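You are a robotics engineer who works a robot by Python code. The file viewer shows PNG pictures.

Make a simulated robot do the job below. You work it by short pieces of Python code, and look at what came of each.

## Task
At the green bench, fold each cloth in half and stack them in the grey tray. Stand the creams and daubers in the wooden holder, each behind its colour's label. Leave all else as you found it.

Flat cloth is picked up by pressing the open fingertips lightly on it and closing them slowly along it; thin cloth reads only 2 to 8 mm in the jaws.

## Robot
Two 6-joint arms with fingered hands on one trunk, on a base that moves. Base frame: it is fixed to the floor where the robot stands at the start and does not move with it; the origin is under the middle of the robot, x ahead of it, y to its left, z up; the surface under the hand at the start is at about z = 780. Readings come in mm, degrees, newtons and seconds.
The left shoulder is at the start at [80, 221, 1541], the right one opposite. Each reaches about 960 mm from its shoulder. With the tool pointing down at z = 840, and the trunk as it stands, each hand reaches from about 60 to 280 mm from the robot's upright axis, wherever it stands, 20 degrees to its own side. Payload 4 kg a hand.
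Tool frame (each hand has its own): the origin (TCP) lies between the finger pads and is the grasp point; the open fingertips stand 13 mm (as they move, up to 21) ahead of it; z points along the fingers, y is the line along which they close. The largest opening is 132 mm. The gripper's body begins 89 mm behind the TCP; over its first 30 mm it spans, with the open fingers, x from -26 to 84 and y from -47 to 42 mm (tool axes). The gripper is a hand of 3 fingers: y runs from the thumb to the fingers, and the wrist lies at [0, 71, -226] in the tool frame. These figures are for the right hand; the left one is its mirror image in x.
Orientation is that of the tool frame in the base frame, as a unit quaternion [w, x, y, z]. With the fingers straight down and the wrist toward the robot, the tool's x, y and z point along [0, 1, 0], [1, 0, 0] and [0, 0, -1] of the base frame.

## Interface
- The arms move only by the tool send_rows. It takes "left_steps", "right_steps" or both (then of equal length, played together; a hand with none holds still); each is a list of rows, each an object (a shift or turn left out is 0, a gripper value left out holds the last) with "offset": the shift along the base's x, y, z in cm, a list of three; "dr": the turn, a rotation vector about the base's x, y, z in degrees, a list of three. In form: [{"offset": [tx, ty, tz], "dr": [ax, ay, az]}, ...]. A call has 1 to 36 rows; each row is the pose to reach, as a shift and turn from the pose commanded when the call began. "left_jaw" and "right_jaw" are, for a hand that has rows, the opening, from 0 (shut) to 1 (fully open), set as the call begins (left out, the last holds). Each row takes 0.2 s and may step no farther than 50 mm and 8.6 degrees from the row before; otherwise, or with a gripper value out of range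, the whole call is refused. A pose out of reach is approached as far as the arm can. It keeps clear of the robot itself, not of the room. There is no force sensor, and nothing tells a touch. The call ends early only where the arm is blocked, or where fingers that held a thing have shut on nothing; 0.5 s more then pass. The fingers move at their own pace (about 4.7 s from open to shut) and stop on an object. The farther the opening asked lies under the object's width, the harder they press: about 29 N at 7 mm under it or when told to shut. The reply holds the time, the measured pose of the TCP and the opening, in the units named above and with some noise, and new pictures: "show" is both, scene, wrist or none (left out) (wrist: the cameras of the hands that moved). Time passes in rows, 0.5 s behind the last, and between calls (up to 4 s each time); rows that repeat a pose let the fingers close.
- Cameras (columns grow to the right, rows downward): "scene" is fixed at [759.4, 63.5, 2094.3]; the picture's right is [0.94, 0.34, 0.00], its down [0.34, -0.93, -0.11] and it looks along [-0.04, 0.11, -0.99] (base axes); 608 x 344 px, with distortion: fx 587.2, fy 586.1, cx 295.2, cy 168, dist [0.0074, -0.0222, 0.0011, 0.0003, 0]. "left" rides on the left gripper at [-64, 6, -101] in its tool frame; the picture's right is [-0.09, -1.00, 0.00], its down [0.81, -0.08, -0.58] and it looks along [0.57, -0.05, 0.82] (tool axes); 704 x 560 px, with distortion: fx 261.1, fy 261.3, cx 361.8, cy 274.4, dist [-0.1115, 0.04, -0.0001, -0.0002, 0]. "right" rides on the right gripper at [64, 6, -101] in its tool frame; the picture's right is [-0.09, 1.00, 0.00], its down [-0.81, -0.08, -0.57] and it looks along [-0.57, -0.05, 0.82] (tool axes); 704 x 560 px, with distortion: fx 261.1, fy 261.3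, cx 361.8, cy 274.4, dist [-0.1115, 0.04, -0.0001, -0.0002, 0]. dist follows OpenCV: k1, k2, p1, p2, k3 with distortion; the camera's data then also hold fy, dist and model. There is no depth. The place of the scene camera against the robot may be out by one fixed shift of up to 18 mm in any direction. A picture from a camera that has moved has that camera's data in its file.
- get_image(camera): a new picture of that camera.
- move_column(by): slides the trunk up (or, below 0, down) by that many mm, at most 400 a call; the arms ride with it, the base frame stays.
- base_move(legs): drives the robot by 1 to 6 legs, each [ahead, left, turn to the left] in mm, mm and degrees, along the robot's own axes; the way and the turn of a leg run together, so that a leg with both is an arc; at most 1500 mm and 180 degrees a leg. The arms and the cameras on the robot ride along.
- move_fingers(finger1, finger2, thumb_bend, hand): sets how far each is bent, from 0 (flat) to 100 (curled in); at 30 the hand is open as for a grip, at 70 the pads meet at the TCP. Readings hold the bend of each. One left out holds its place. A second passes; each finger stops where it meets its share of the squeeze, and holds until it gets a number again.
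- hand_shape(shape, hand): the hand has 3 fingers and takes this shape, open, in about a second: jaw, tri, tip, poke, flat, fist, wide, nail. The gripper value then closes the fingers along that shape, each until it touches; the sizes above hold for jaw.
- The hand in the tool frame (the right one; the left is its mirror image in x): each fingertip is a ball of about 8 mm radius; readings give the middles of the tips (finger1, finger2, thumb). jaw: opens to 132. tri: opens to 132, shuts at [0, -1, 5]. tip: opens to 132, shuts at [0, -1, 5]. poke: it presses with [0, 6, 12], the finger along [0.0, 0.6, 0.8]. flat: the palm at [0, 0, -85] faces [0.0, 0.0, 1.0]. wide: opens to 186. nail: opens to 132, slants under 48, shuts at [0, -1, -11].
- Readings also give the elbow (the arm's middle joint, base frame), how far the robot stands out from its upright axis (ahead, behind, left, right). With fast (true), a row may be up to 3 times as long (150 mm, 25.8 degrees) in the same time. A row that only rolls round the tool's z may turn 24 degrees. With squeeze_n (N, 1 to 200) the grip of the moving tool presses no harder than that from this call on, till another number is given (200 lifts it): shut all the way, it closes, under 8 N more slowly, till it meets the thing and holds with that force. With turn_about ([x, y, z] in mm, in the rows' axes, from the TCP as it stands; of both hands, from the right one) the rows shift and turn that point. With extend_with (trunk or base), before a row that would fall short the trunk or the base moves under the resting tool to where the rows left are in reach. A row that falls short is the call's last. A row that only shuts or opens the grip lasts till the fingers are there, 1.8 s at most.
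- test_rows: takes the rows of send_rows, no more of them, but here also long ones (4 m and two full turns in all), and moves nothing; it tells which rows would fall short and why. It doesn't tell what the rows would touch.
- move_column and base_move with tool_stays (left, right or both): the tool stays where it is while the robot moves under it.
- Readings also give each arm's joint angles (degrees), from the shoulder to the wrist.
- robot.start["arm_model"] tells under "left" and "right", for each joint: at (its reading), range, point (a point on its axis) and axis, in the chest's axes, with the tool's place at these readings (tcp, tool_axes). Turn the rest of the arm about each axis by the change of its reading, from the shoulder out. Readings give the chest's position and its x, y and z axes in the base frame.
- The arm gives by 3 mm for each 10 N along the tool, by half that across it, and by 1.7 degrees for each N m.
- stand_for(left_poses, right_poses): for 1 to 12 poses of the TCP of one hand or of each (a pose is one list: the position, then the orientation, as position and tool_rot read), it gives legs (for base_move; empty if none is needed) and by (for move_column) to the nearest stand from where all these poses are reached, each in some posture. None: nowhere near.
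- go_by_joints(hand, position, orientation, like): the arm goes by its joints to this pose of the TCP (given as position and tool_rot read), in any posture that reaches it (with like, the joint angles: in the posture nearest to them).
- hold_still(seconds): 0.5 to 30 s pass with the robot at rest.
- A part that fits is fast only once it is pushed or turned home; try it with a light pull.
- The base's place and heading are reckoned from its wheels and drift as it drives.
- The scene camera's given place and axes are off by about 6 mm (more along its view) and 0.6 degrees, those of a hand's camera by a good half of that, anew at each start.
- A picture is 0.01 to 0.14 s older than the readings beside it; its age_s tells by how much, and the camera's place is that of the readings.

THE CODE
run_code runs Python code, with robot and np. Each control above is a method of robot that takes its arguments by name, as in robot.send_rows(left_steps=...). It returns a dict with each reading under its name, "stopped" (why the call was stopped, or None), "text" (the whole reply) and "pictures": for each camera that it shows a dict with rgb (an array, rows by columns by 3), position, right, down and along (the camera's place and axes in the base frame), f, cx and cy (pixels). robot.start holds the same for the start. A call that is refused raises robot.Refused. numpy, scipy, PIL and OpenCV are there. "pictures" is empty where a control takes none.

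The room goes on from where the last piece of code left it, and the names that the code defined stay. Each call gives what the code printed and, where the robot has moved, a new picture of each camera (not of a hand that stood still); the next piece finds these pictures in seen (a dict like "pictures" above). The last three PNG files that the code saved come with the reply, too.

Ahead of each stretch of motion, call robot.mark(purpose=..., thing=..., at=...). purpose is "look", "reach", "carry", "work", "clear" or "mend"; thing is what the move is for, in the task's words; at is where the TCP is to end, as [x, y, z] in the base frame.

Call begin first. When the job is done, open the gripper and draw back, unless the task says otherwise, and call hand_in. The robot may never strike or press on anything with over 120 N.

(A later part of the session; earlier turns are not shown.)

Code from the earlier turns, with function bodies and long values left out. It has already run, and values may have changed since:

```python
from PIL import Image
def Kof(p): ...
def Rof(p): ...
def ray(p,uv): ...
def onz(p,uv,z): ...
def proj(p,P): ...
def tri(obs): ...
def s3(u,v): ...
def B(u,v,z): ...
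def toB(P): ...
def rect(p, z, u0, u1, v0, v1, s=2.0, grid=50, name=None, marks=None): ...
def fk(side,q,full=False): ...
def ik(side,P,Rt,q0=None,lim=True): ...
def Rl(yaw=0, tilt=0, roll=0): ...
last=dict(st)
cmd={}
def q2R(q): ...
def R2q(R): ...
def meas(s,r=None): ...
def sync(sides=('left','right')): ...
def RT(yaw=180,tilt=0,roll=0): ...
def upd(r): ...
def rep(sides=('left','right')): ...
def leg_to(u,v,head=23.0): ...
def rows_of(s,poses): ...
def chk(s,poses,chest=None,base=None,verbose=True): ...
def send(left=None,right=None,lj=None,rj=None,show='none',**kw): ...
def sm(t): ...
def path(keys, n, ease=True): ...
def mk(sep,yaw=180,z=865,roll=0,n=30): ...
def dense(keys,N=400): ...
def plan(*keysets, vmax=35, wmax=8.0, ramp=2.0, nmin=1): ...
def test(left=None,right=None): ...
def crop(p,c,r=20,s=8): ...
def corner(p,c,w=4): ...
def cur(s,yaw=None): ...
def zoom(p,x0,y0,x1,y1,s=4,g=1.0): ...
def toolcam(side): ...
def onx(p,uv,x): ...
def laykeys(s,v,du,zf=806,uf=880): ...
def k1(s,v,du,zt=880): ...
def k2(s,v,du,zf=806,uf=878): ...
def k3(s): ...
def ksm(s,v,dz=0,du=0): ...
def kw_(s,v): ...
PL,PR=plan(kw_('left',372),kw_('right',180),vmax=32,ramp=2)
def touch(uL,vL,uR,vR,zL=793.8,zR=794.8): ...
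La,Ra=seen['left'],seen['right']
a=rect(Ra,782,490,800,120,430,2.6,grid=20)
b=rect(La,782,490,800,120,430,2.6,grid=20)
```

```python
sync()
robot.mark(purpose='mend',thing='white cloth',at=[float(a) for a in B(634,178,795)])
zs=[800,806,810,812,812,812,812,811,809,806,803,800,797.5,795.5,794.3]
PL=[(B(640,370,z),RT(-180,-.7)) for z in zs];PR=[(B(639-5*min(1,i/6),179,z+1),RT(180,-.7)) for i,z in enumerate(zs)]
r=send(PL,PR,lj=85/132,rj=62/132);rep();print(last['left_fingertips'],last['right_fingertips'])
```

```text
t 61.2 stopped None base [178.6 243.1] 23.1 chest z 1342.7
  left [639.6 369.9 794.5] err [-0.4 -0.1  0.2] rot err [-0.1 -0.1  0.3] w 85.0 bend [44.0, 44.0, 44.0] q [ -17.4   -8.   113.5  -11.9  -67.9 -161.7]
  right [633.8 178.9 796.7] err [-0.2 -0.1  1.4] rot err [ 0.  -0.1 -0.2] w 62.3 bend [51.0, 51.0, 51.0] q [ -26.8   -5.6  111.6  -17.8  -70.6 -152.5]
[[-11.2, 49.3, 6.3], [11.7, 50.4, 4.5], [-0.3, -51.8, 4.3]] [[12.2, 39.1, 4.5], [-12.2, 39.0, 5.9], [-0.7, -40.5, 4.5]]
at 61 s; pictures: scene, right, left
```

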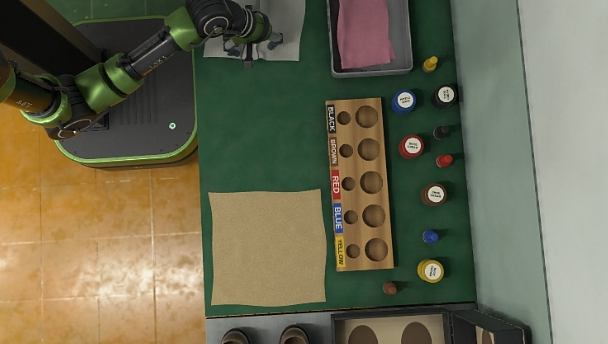

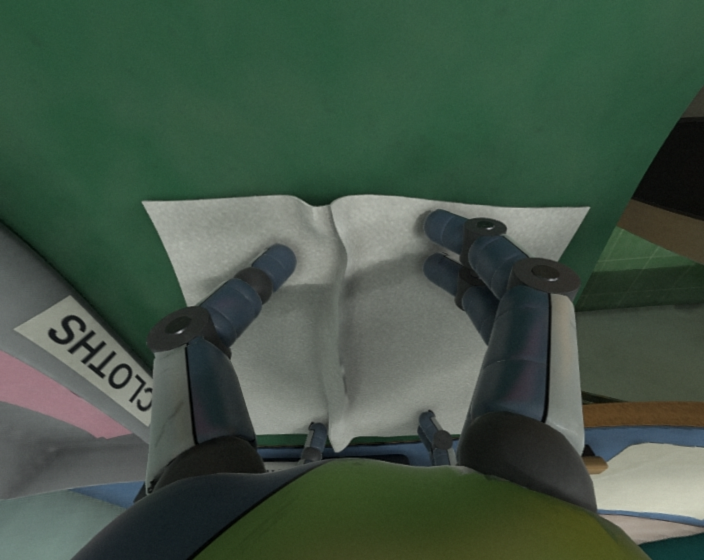

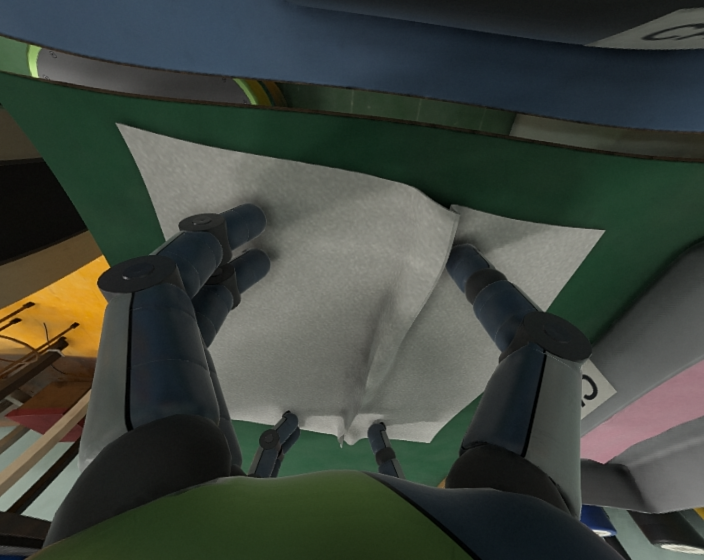

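```python
Lb,Rb=seen['left'],seen['right']
a=rect(Rb,782,490,800,120,430,2.6,grid=20);b=rect(Lb,782,490,800,120,430,2.6,grid=20)
Image.fromarray(np.hstack([b,a])).save('b.png')
Image.fromarray(np.hstack([zoom(Lb,340,160,520,340,4,.7),zoom(Rb,250,160,430,340,4,.7)])).save('a.png')
Image.fromarray(np.hstack([zoom(Rb,290,370,450,470,5,.7),zoom(Lb,255,370,415,470,5,.7)])).save('c.png')
print([toB(onz(Lb,uv,782)) for uv in ((116,123),(605,231))],[toB(onz(Rb,uv,782)) for uv in ((589,207),(142,201))])
print([ (toB(X),e) for X,e in (tri([(Lb,(459,215)),(Rb,(338,451))]),tri([(Lb,(343,446)),(Rb,(331,207))]))])
```

```text
[array([534.4, 418.1, 782. ]), array([759.9, 394.1, 782. ])] [array([520.4, 166.6, 782. ]), array([735.2, 143. , 782. ])]
[(array([677.3, 397.5, 795.3]), [0.6615498566089771, 0.661549856609116]), (array([643.3, 153. , 791.7]), [1.2291360564058083, 1.2291360564059046])]
at 61 s; pictures: b.png, a.png, c.png
```

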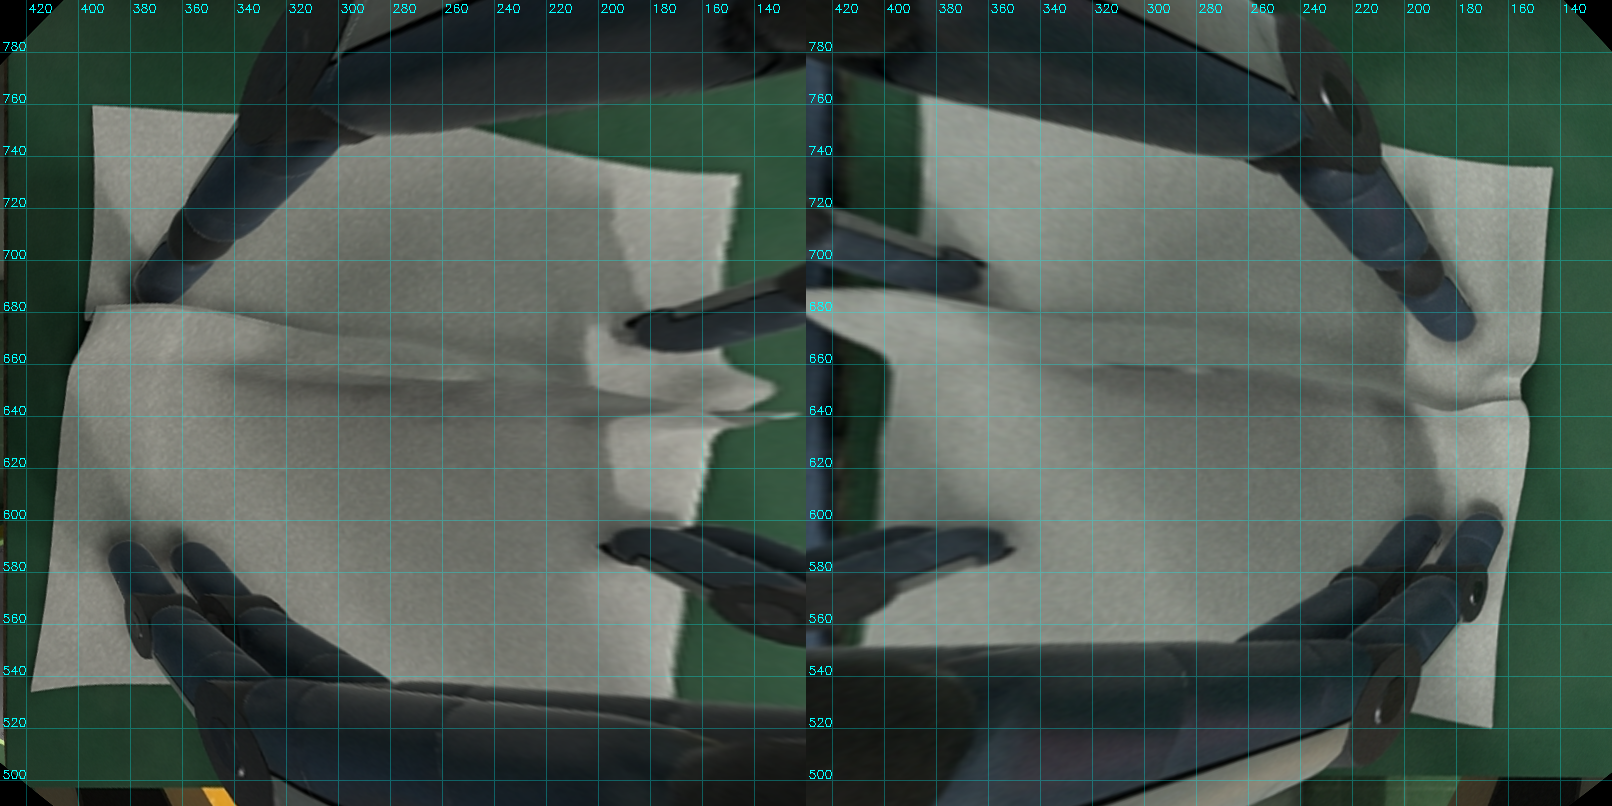

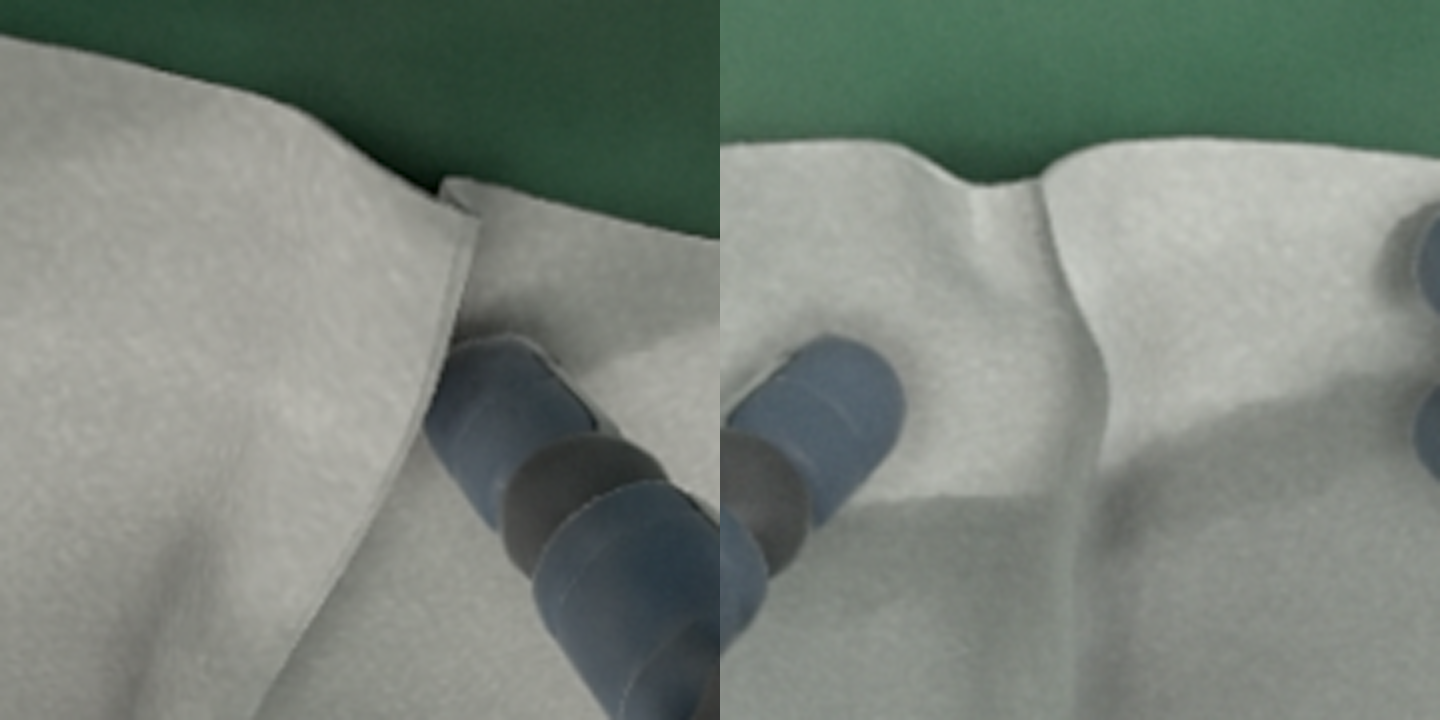

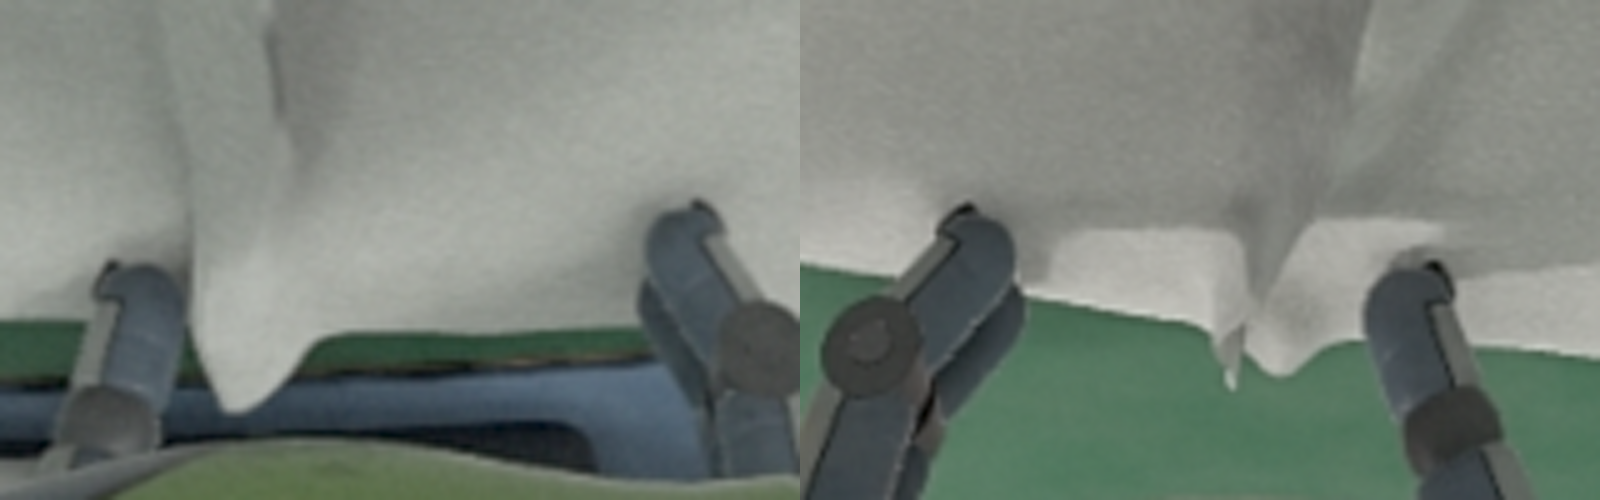

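```python
PL=[(B(u,370,z),RT(-180,-.7)) for u,z in ((641,797),(644,797.5),(647,797),(648,795),(648,793.3))]
r=send(left=PL,lj=69/132);rep(['left'])
robot.mark(purpose='work',thing='white cloth',at=[float(a) for a in cmd['right'][0]])
r=send([cmd['left']]*5,[cmd['right']]*5,lj=30/132,rj=26/132);rep();print(last['left_fingertips'],last['right_fingertips'])
```

```text
t 62.7 stopped None base [178.6 243.1] 23.1 chest z 1342.7
  left [647.3 369.8 794.7] err [-0.7 -0.2  1.4] rot err [-0.1  0.1  0.3] w 67.5 bend [49.0, 49.0, 50.0] q [ -17.    -6.8  112.5  -11.6  -67.9 -162.2]
STOPPED stopped in row 1 (right hand): the held thing left the tool; the commanded pose is now the measured one
time: 64.6
left_position: [451.1, 593.1, 794.6]
left_tool_rot: [0.006, 0.835, -0.55, -0.003]
left_width: 11.5
left_shape: jaw
left_bend: [69.0, 71.0, 68.0]
left_fingertips: [[-11.9, 12.8, 1.8], [12.4, 8.1, 3.3], [0.7, -6.6, 0.9]]
left_joint angles: [-17.0, -6.8, 0.0, 112.4, -11.5, -68.0, -162.2]
left_elbow: [50.0, 530.0, 966.0]
right_position: [513.4, 412.5, 797.5]
right_tool_rot: [0.004, 0.834, -0.552, -0.003]
right_width: 26.6
right_shape: jaw
right_bend: [61.0, 61.0, 62.0]
right_fingertips: [[12.7, 23.8, 6.5], [-12.1, 21.6, 5.9], [-0.5, -22.9, 4.3]]
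right_joint angles: [-26.8, -5.5, 0.0, 111.6, -17.8, -70.7, -152.5]
right_elbow: [231.0, 126.0, 966.0]
left joints allow a turn about the tool's z of: [0.0, -80.0]
right joints allow a turn about the tool's z of: [80.0, -10.0]
trunk travel left (down, up): [-595.0, 245.0]
robot x, y, heading: [69.4, 293.5, 23.1]
stands out: [520.0, 290.0, 310.0, 320.0]
chest position: [70.9, 296.6, 1342.6]
chest axes: [[0.9197, 0.3927, -0.0008], [-0.3927, 0.9197, 0.0], [0.0007, 0.0003, 1.0]]
stopped in row 1 (right hand): the held thing left the tool; the commanded pose is now the measured one
t 64.6 stopped stopped in row 1 (right hand): the held thing left the tool; the commanded pose is now the measured one base [178.6 243.1] 23.1 chest z 1342.6
  left [647.  369.7 794.6] err [-1.  -0.3  1.3] rot err [-0.1  0.1  0.3] w 11.5 bend [69.0, 71.0, 68.0] q [ -17.    -6.8  112.4  -11.5  -68.  -162.2]
  right [633.8 179.1 797.5] err [-0.2  0.1  2.2] rot err [ 0.  -0.1  0. ] w 26.6 bend [61.0, 61.0, 62.0] q [ -26.8   -5.5  111.6  -17.8  -70.7 -152.5]
[[-11.9, 12.8, 1.8], [12.4, 8.1, 3.3], [0.7, -6.6, 0.9]] [[12.7, 23.8, 6.5], [-12.1, 21.6, 5.9], [-0.5, -22.9, 4.3]]
at 65 s; pictures: scene, right, left
```

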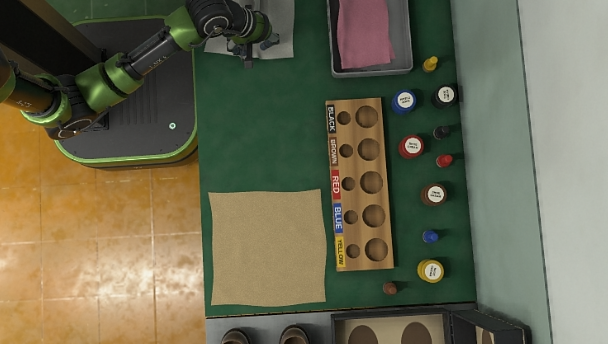

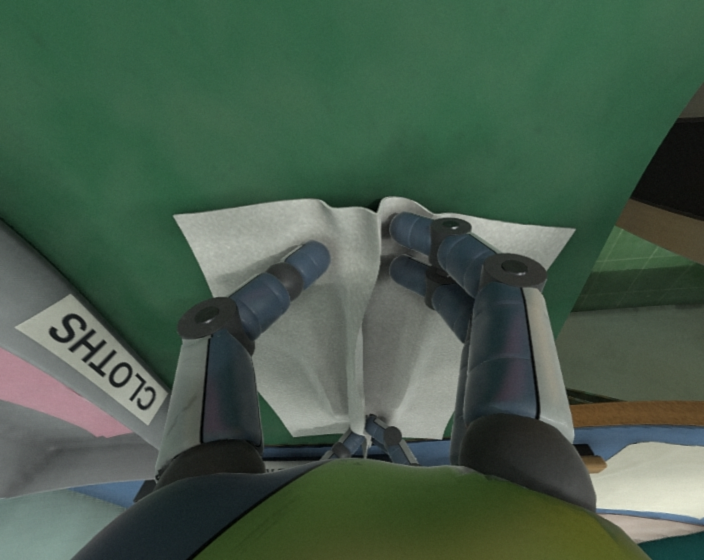

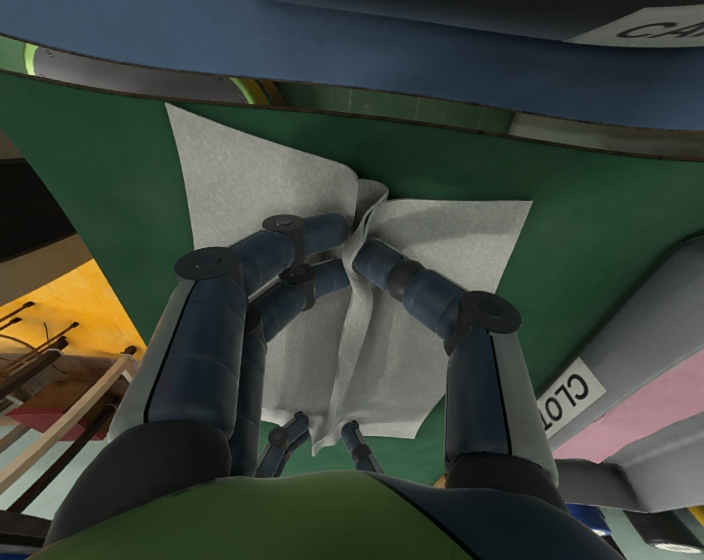

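```python
sync()
PL=[cmd['left']]*5;PR=[(cmd['right'][0]+[0,0,-1.5],cmd['right'][1])]*5
r=send(PL,PR,lj=0,rj=0);rep();print(last['left_fingertips'],last['right_fingertips'])
```

```text
t 66.3 stopped None base [178.7 243. ] 23.1 chest z 1342.6
  left [647.7 369.7 794. ] err [ 0.7  0.  -0.6] rot err [0. 0. 0.] w 8.8 bend [71.0, 72.0, 80.0] q [ -17.    -6.8  112.4  -11.6  -67.9 -162.1]
  right [633.9 179.7 796.9] err [0.1 0.6 0.9] rot err [-0.1 -0.1  0. ] w 0.0 bend [71.0, 71.0, 70.0] q [ -26.9   -5.6  111.6  -17.8  -70.6 -152.4]
[[-12.0, 7.8, 2.9], [12.1, 6.4, 3.3], [-0.3, -5.0, 0.0]] [[12.2, 7.6, 2.6], [-12.1, 4.9, 4.9], [0.6, -5.3, 2.6]]
at 66 s; pictures: scene, right
```

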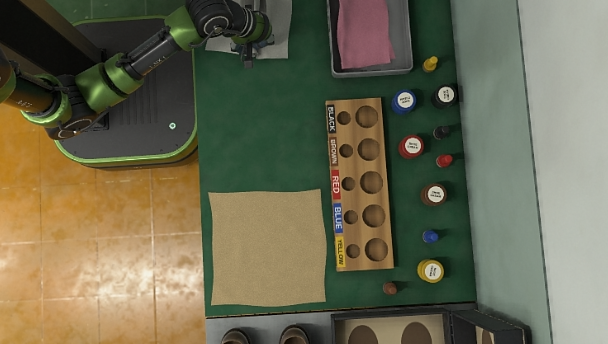

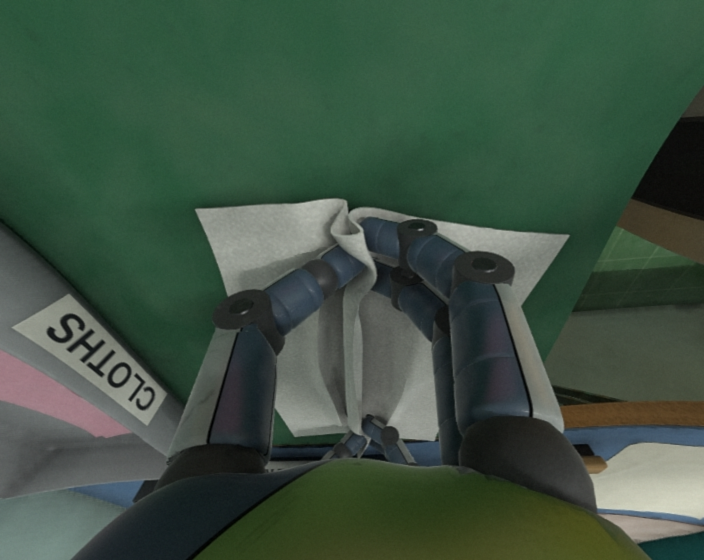

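```python
Rc=seen['right'];Lc=robot.get_image(camera='left')['pictures']['left']
print([toB(onz(Lc,uv,782)) for uv in ((165,103),(532,201))],[toB(onz(Rc,uv,782)) for uv in ((569,235),(195,209))])
PL,PR=plan([(0,*cur('left')),(.3,648,369.7,835,-180,0,0),(1,665,360,945,-180,2,0)],[(0,*cur('right')),(.3,640,179.5,837,180,0,0),(1,665,169,945,180,2,0)],vmax=20,ramp=2)
if test(PL,PR):
    robot.mark(purpose='work',thing='white cloth',at=[float(a) for a in PR[-1][0]])
    r=send(PL,PR);rep();print(last['left_fingertips'],last['right_fingertips'])
```

```text
[array([565.2, 426.8, 782. ]), array([722.2, 403.8, 782. ])] [array([525.2, 182.2, 782. ]), array([711.1, 151. , 782. ])]
t 68.9 stopped None base [178.6 243.1] 23.1 chest z 1342.6
  left [665.3 359.9 943.7] err [ 0.3 -0.1 -1.3] rot err [0.  0.1 0. ] w 8.4 bend [71.0, 71.0, 80.0] q [ -18.2    3.4  127.9  -12.   -90.7 -166.5]
  right [664.7 169.4 944.5] err [-0.3  0.4 -0.5] rot err [0.1 0.2 0. ] w 0.0 bend [71.0, 71.0, 70.0] q [ -23.9    5.2  125.8  -15.7  -91.6 -162.1]
[[-12.0, 7.8, 2.9], [12.1, 6.4, 3.3], [0.1, -3.8, 0.3]] [[12.1, 6.6, 2.8], [-12.1, 4.9, 4.9], [-0.5, -3.7, 3.7]]
at 69 s; pictures: scene, right, left
```

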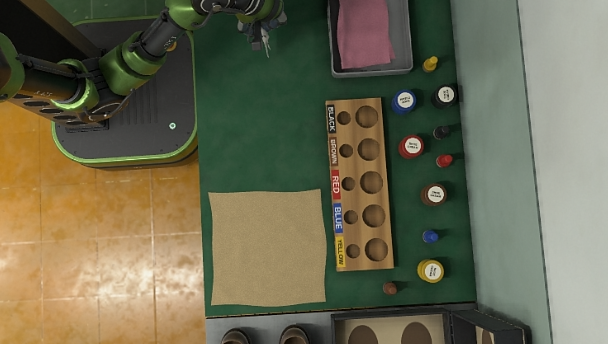

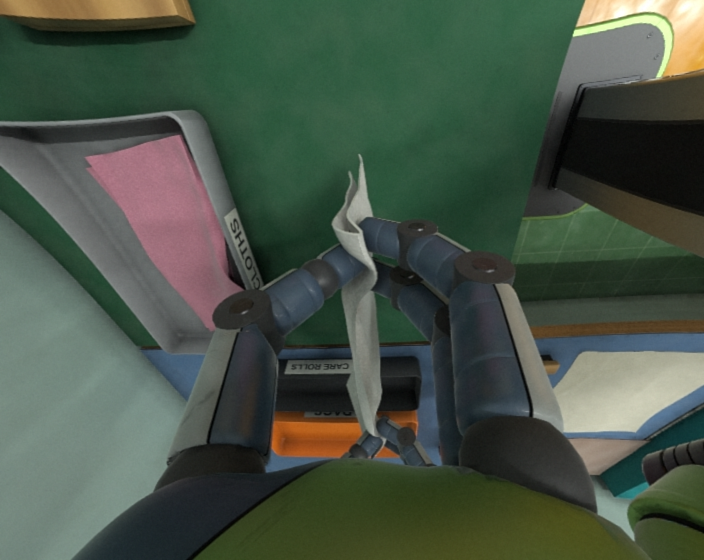

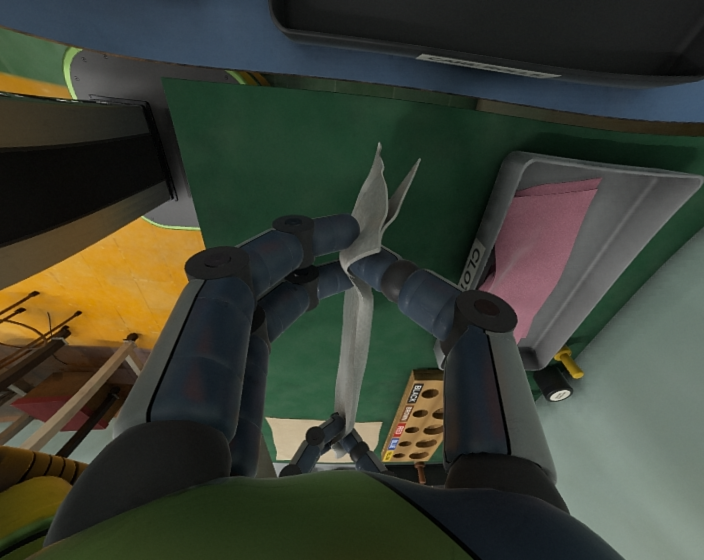

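```python
Ld,Rd,Sd=seen['left'],seen['right'],seen['scene']
def SC(p): return dict(p,position=np.array(p['position'])+B(-17,-11,0))
X,e=tri([(Ld,(420,158)),(Rd,(347,385))]);print('far left',toB(X),e)
for nm,p,uv in (('nearL',Ld,(380,142)),('nearR',Rd,(360,154)),('farR',Rd,(349,171))):
    print(nm,[toB(onz(p,uv,z)) for z in (870,850,830)])
print([toB(onz(SC(Sd),(268.5,58),z)) for z in (870,850,830)])
Image.fromarray(np.hstack([zoom(Ld,320,130,440,460,3,.7),zoom(Rd,310,130,430,460,3,.7)])).save('a.png')
Image.fromarray(zoom(Sd,230,0,410,90,7,.7)).save('c.png')
a=rect(Rd,788,790,1010,80,420,2.4,grid=20);b=rect(Ld,788,790,1010,80,420,2.4,grid=20)
Image.fromarray(np.hstack([b,a])).save('b.png')
```

```text
far left [704.3 394.5 867.4] [1.9531500340842722, 1.953150034084272]
nearL [array([674.7, 401.9, 870. ]), array([676.9, 399.4, 850. ]), array([679.1, 396.9, 830. ])]
nearR [array([665.1, 135.8, 870. ]), array([666.2, 139.3, 850. ]), array([667.3, 142.7, 830. ])]
farR [array([673.3, 145.7, 870. ]), array([675.3, 150.3, 850. ]), array([677.3, 154.9, 830. ])]
[array([670.4, 129.1, 870. ]), array([669.8, 135.3, 850. ]), array([669.2, 141.4, 830. ])]
at 69 s; pictures: a.png, c.png, b.png
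```

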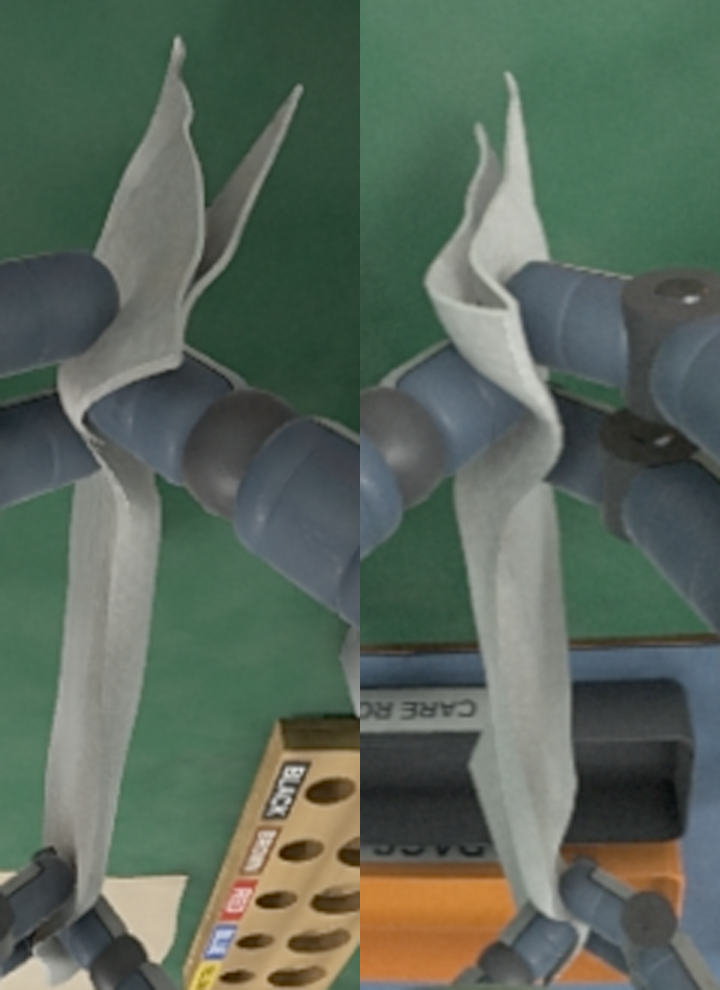

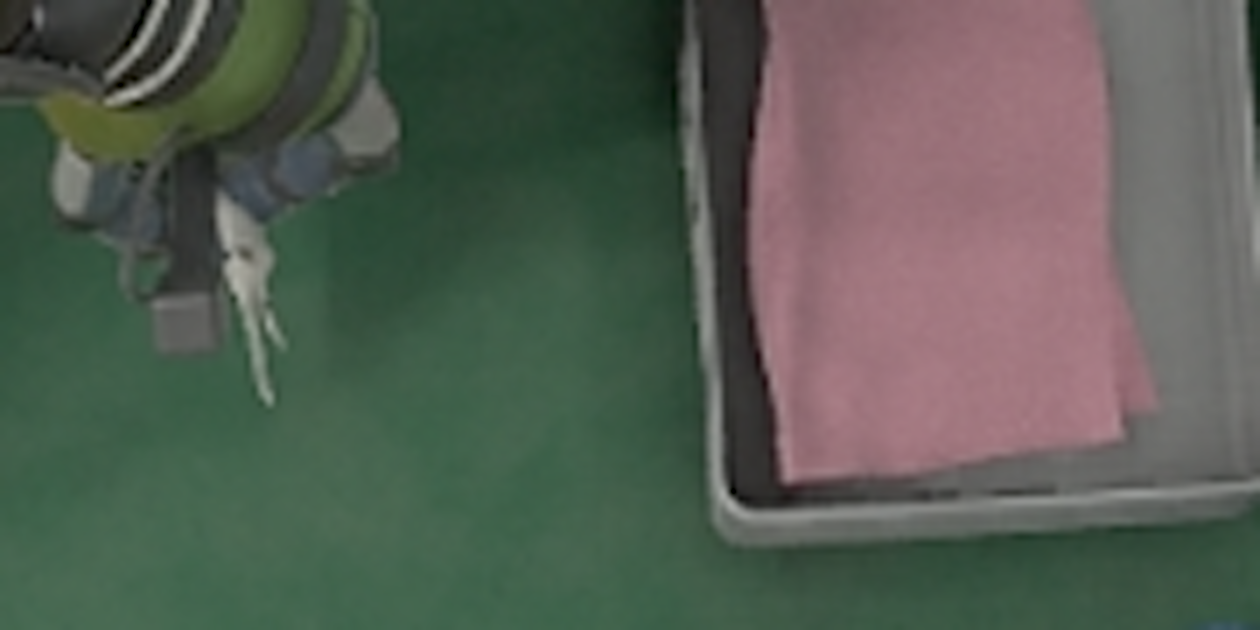

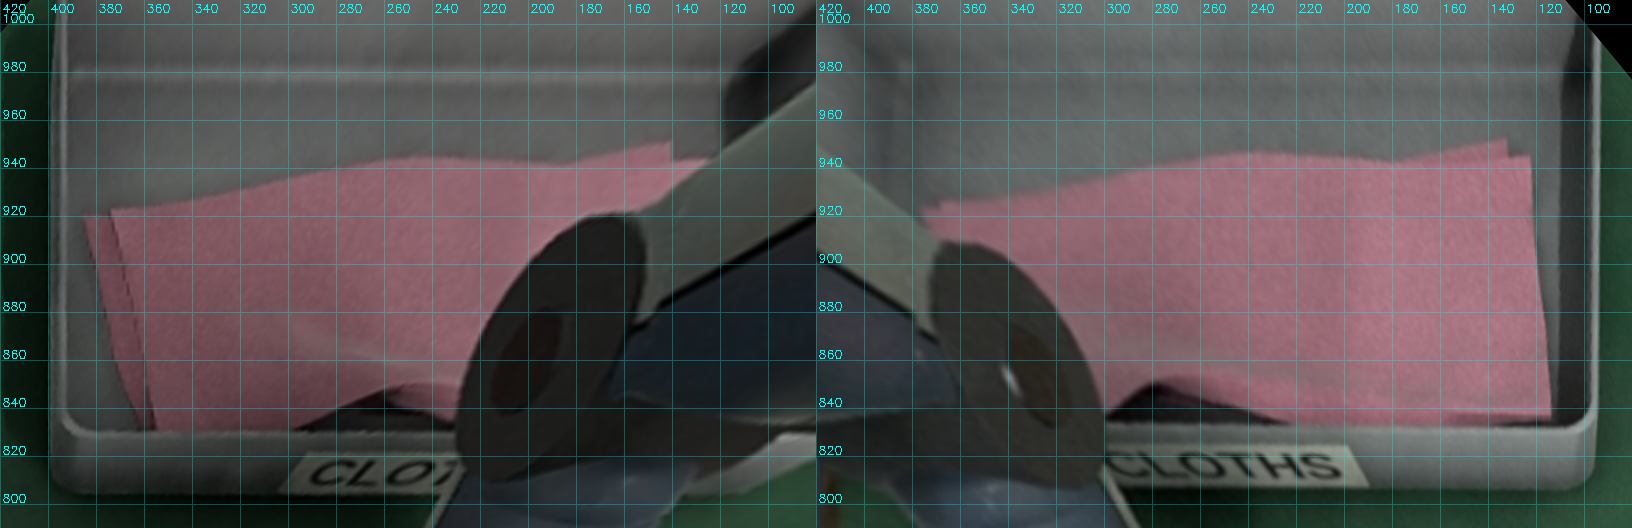

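```python
def k1(s,v,ut,zt):
    y=180 if s=='right' else -180
    c=cur(s)
    return [(0,*c),(.45,800,(c[1]+v)/2,955,y,8,0),(.75,920,v,940,y,15,0),(.9,945,v,zt+28,y,15,0),(1,ut,v,zt,y,15,0)]
PL,PR=plan(k1('left',341,938,872),k1('right',150.5,938,874),vmax=26,ramp=2.5)
if test(PL,PR):
    robot.mark(purpose='carry',thing='white cloth',at=[float(a) for a in B(878,150,812)])
    r=send(PL,PR);rep()
```

```text
t 74.2 stopped None base [178.6 243.1] 23.1 chest z 1342.6
  left [938.8 340.9 870.4] err [ 0.8 -0.1 -1.6] rot err [-0.2 -0.1  0. ] w 8.4 bend [71.0, 71.0, 80.0] q [ -12.9   30.    72.2  -14.   -48.5 -163.1]
  right [938.4 150.3 873.6] err [ 0.4 -0.2 -0.4] rot err [-0.1 -0.1  0. ] w 0.0 bend [71.0, 71.0, 71.0] q [ -12.8   29.9   73.   -14.2  -49.1 -163.3]
at 74 s; pictures: scene, right, left
```

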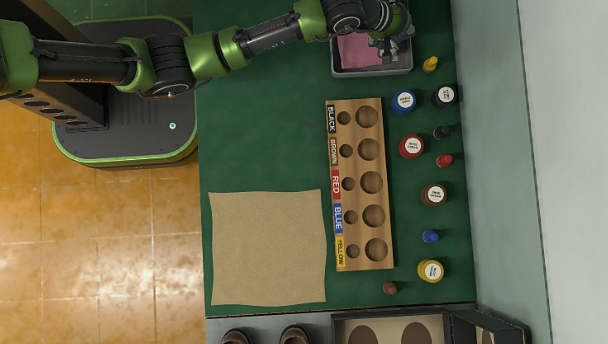

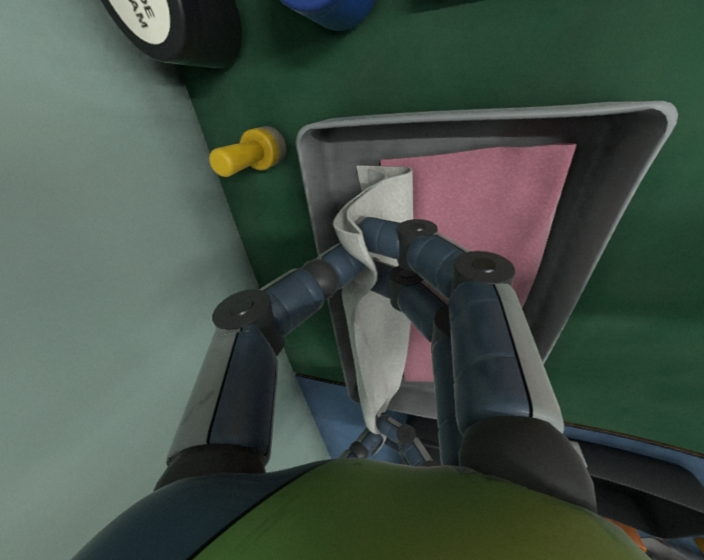

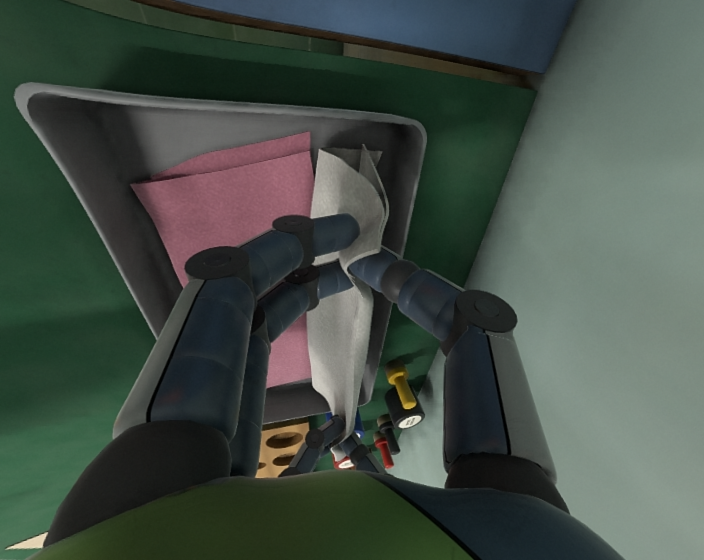

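```python
Le,Re=seen['left'],seen['right']
Image.fromarray(np.hstack([zoom(Le,290,120,410,300,6,.7),zoom(Re,320,140,440,320,6,.7)])).save('a.png')
print([toB(onz(Le,uv,786)) for uv in ((382,151),(319,149),(362,144))],toB(onz(Le,(362,144),805)),[toB(onz(Re,uv,787)) for uv in ((357,166),(412,169))])
```

```text
[array([972.1, 375.1, 786. ]), array([929.1, 374.4, 786. ]), array([957.5, 378.8, 786. ])] [952.1 381.6 805. ] [array([963.2, 127. , 787. ]), array([924.9, 129.8, 787. ])]
at 74 s; pictures: a.png
```

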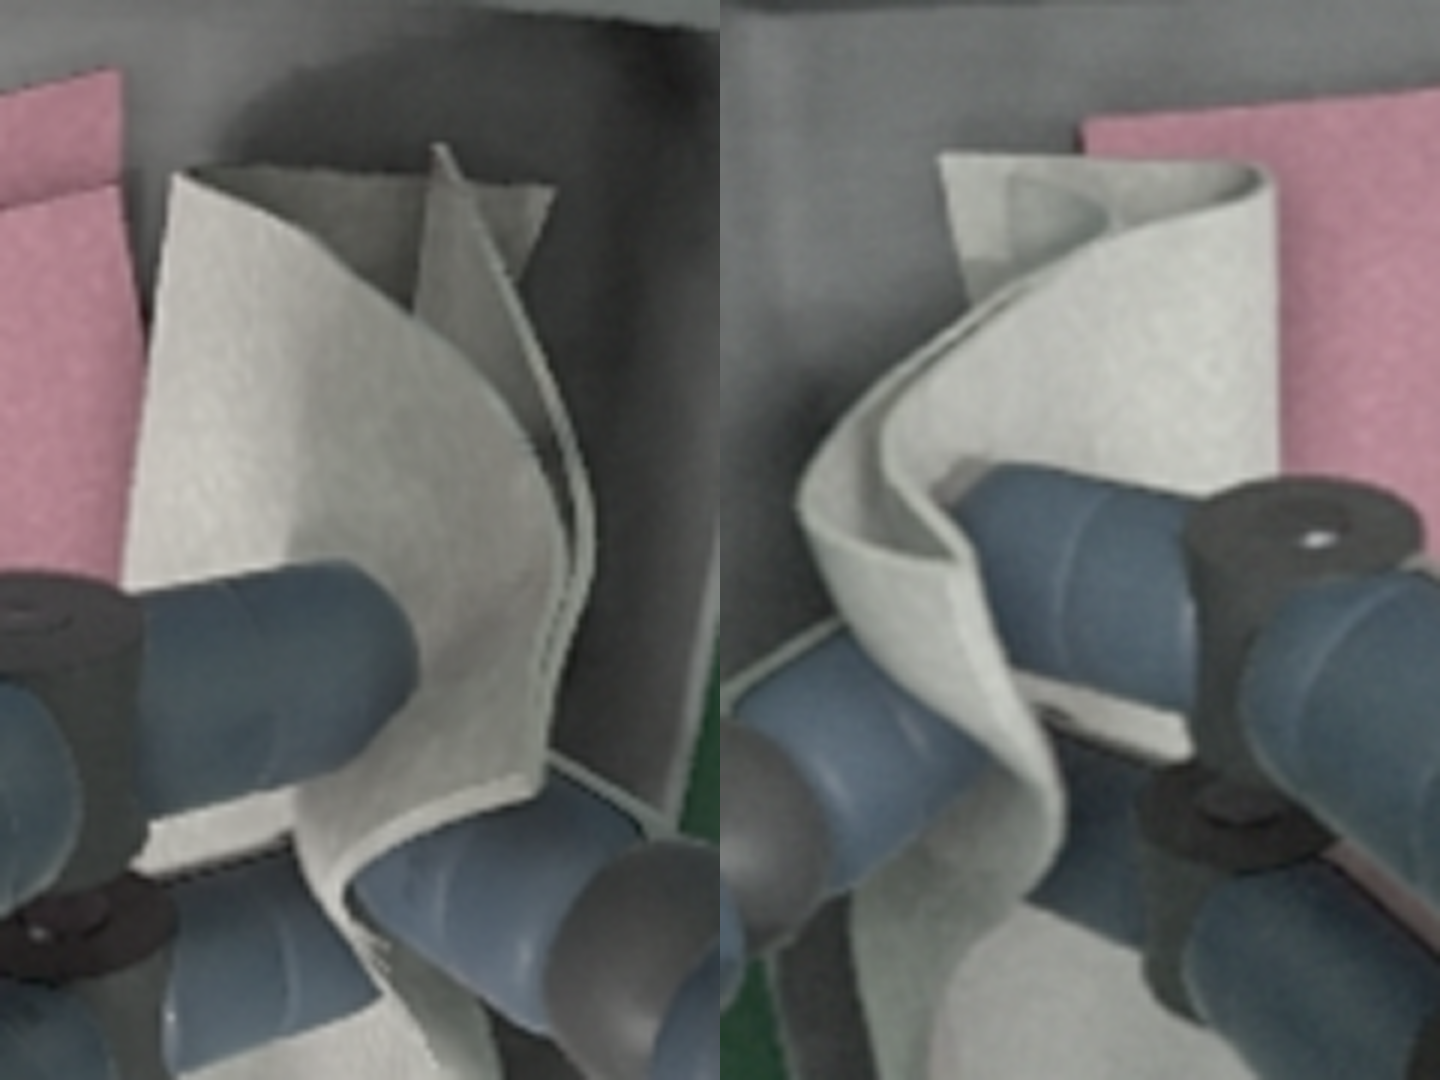

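```python
kl=[(0,*cur('left')),(.12,950,341,875,-180,15,0),(.24,958,341,870,-180,15,0),(.38,953,341,856,-180,15,0),(.7,922,341,832,-180,15,0),(1,892,341,812,-180,15,0)]
kr=[(0,*cur('right')),(.12,945,150.5,884,180,15,0),(.24,951,150.5,881,180,15,0),(.38,946,150.5,866,180,15,0),(.7,914,150.5,837,180,15,0),(1,884,150.5,812,180,15,0)]
PL,PR=plan(kl,kr,vmax=12,ramp=1.5)
if test(PL,PR):
    r=send(PL,PR);rep()
```

```text
t 79.9 stopped None base [178.6 243.1] 23.1 chest z 1342.6
  left [893.1 340.9 810.8] err [ 1.1 -0.1 -1.2] rot err [-0.2 -0.1  0. ] w 8.4 bend [71.0, 71.0, 80.0] q [ -14.    21.8   75.1  -16.5  -43.6 -159.7]
  right [884.6 150.3 811.3] err [ 0.6 -0.2 -0.7] rot err [-0.1 -0.2  0.1] w 0.0 bend [71.0, 71.0, 71.0] q [ -14.2   20.3   77.4  -16.8  -44.5 -159.7]
at 80 s; pictures: scene, right, left
```

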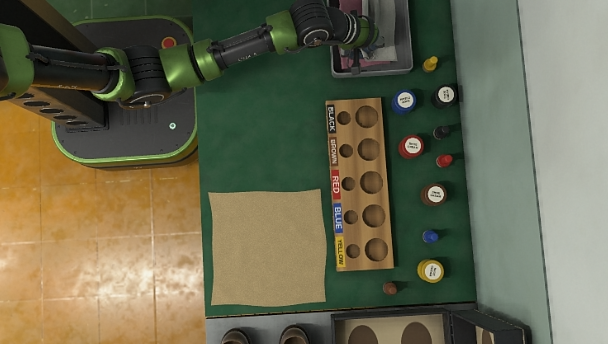

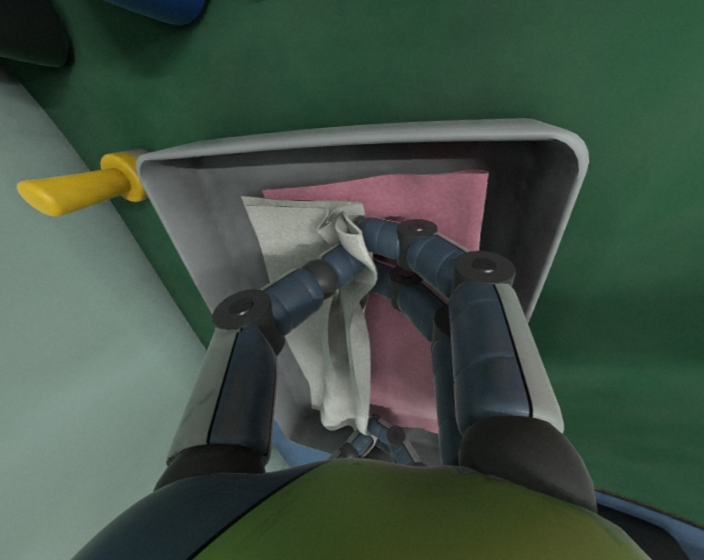

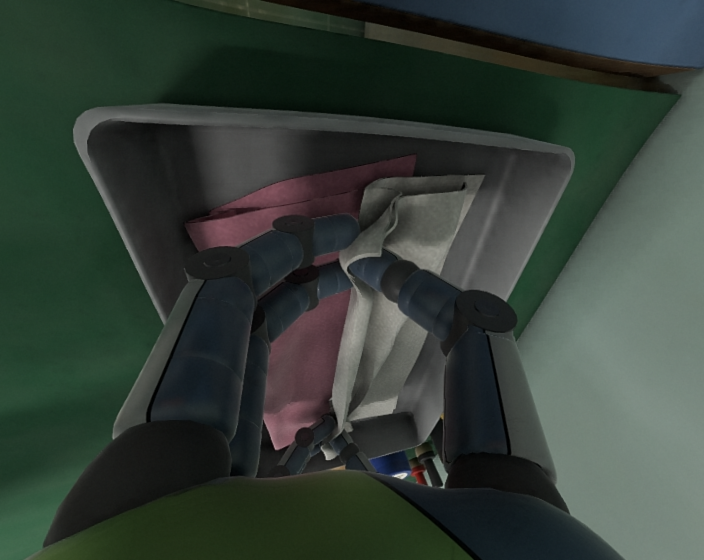

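```python
Lf,Rf=seen['left'],seen['right']
Image.fromarray(np.hstack([zoom(Lf,310,150,500,460,3.6,.7),zoom(Rf,225,160,415,470,3.6,.7)])).save('a.png')
Image.fromarray(np.hstack([zoom(Lf,340,160,500,280,5,.7),zoom(Rf,230,170,390,290,5,.7)])).save('b.png')
print([toB(onz(Lf,uv,788)) for uv in ((486,175),(464,177),(365,183))],[toB(onz(Rf,uv,788)) for uv in ((241,197),(246,205),(363,203))])
```

```text
[array([965.1, 377.4, 788. ]), array([951.3, 375.6, 788. ]), array([897.5, 370.7, 788. ])] [array([960.2, 126.6, 788. ]), array([958.6, 131.5, 788. ]), array([888.4, 130.6, 788. ])]
at 80 s; pictures: a.png, b.png
```

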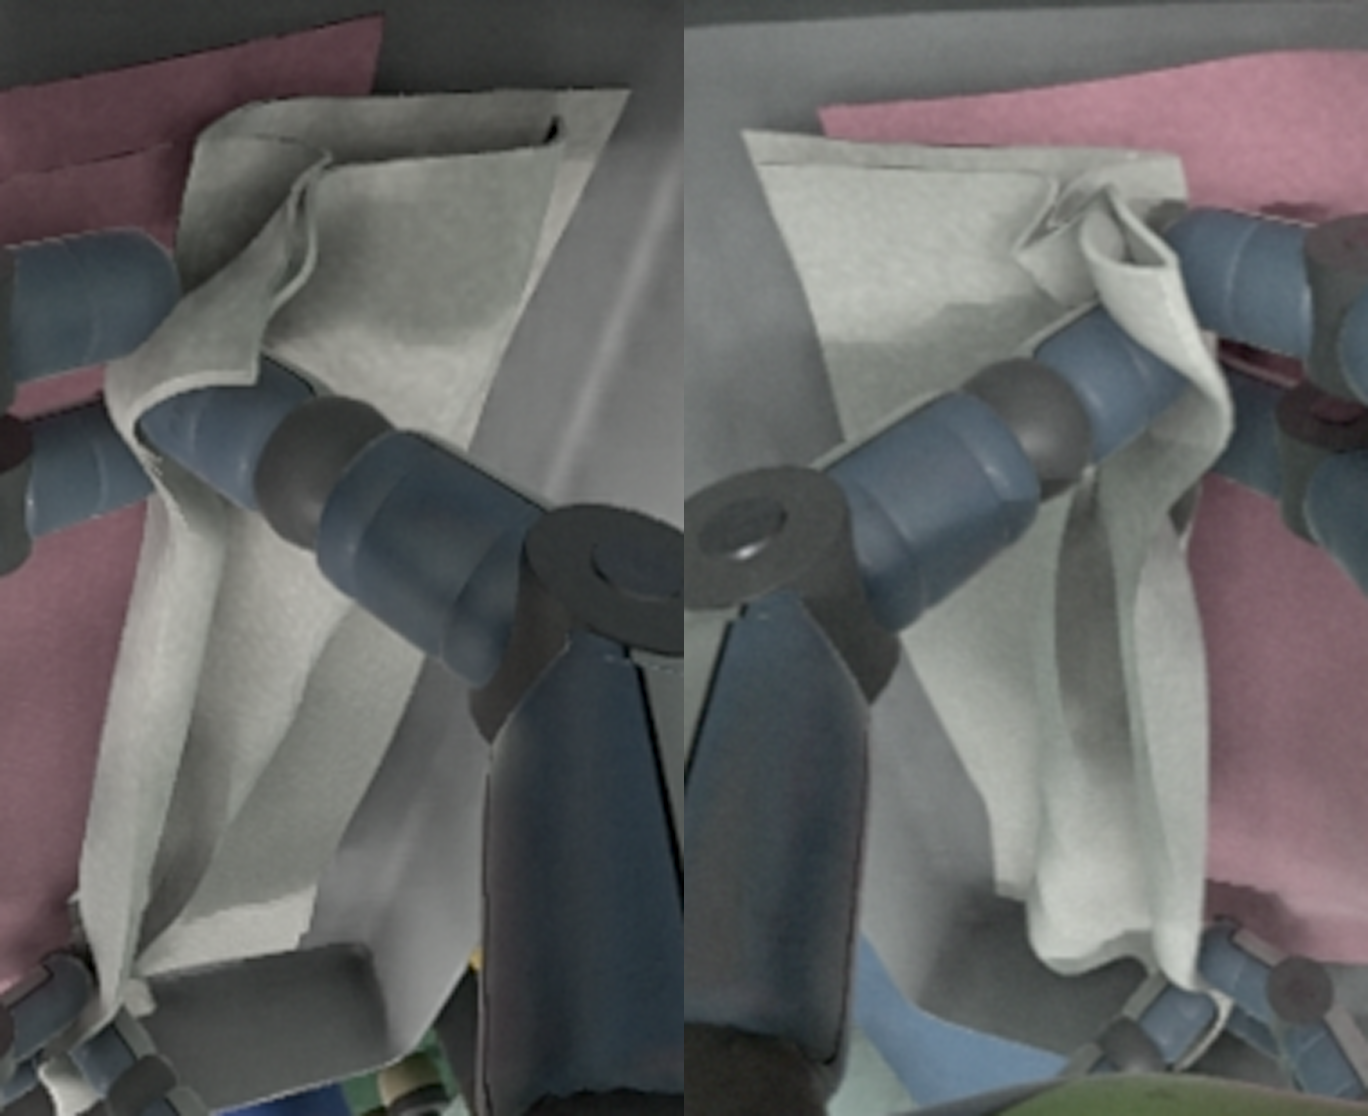

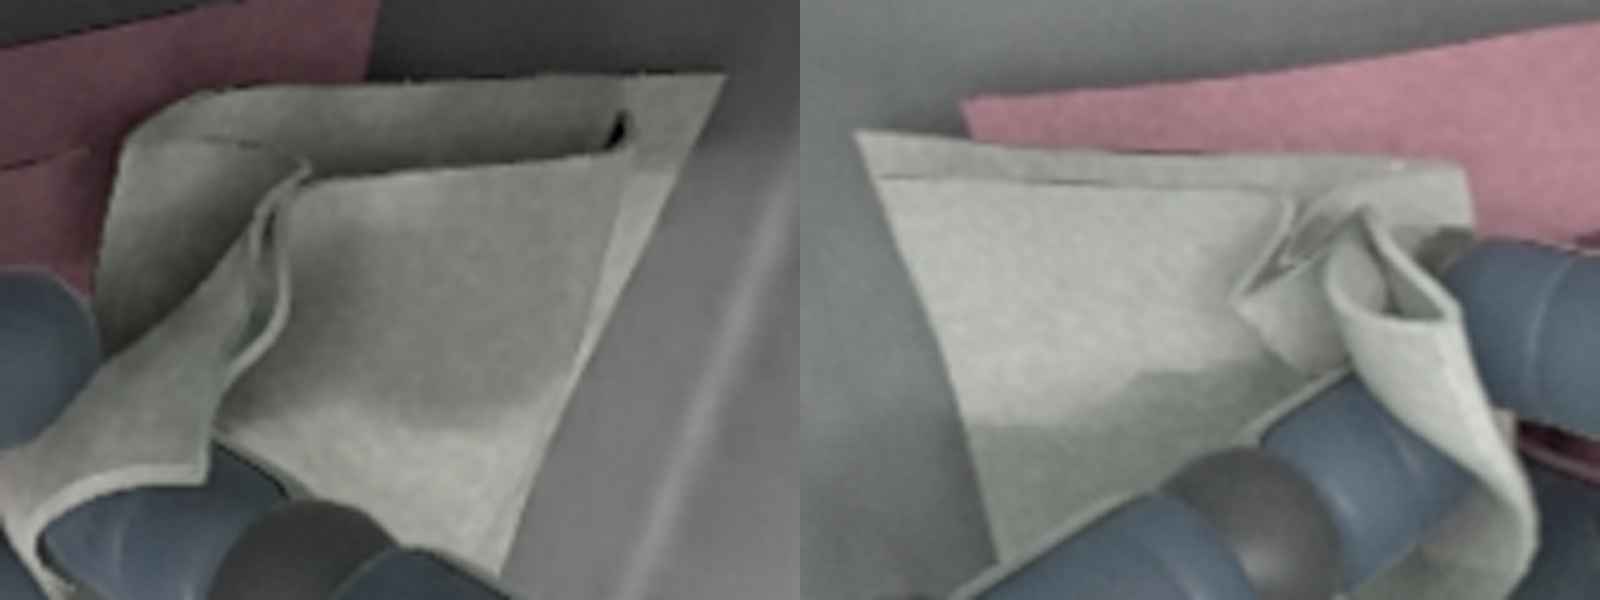

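```python
kl=[(0,*cur('left')),(.5,876,341,820,-180,13,0),(1,859,341,823,-180,12,0)]
kr=[(0,*cur('right')),(.5,871,150.5,819,180,13,0),(1,858,150.5,822,180,12,0)]
PL,PR=plan(kl,kr,vmax=10,ramp=1.5)
robot.mark(purpose='work',thing='white cloth',at=[float(a) for a in PR[-1][0]])
r=send(PL,PR,show='wrist');rep()
Lf,Rf=r['pictures']['left'],r['pictures']['right']
Image.fromarray(np.hstack([zoom(Lf,310,150,530,460,3.6,.7),zoom(Rf,195,160,415,470,3.6,.7)])).save('a.png')
```

```text
t 81.7 stopped None base [178.6 243.1] 23.1 chest z 1342.6
  left [859.8 341.2 821.5] err [ 0.8  0.2 -1.5] rot err [-0. -0. -0.] w 8.4 bend [71.0, 71.0, 80.0] q [ -14.7   18.4   83.   -14.8  -51.1 -161.6]
  right [858.3 150.9 821.6] err [ 0.3  0.4 -0.4] rot err [ 0.1 -0.   0.1] w 0.0 bend [71.0, 71.0, 71.0] q [ -14.6   18.    83.5  -14.8  -51.2 -161.4]
at 82 s; pictures: scene, right, left, a.png
```

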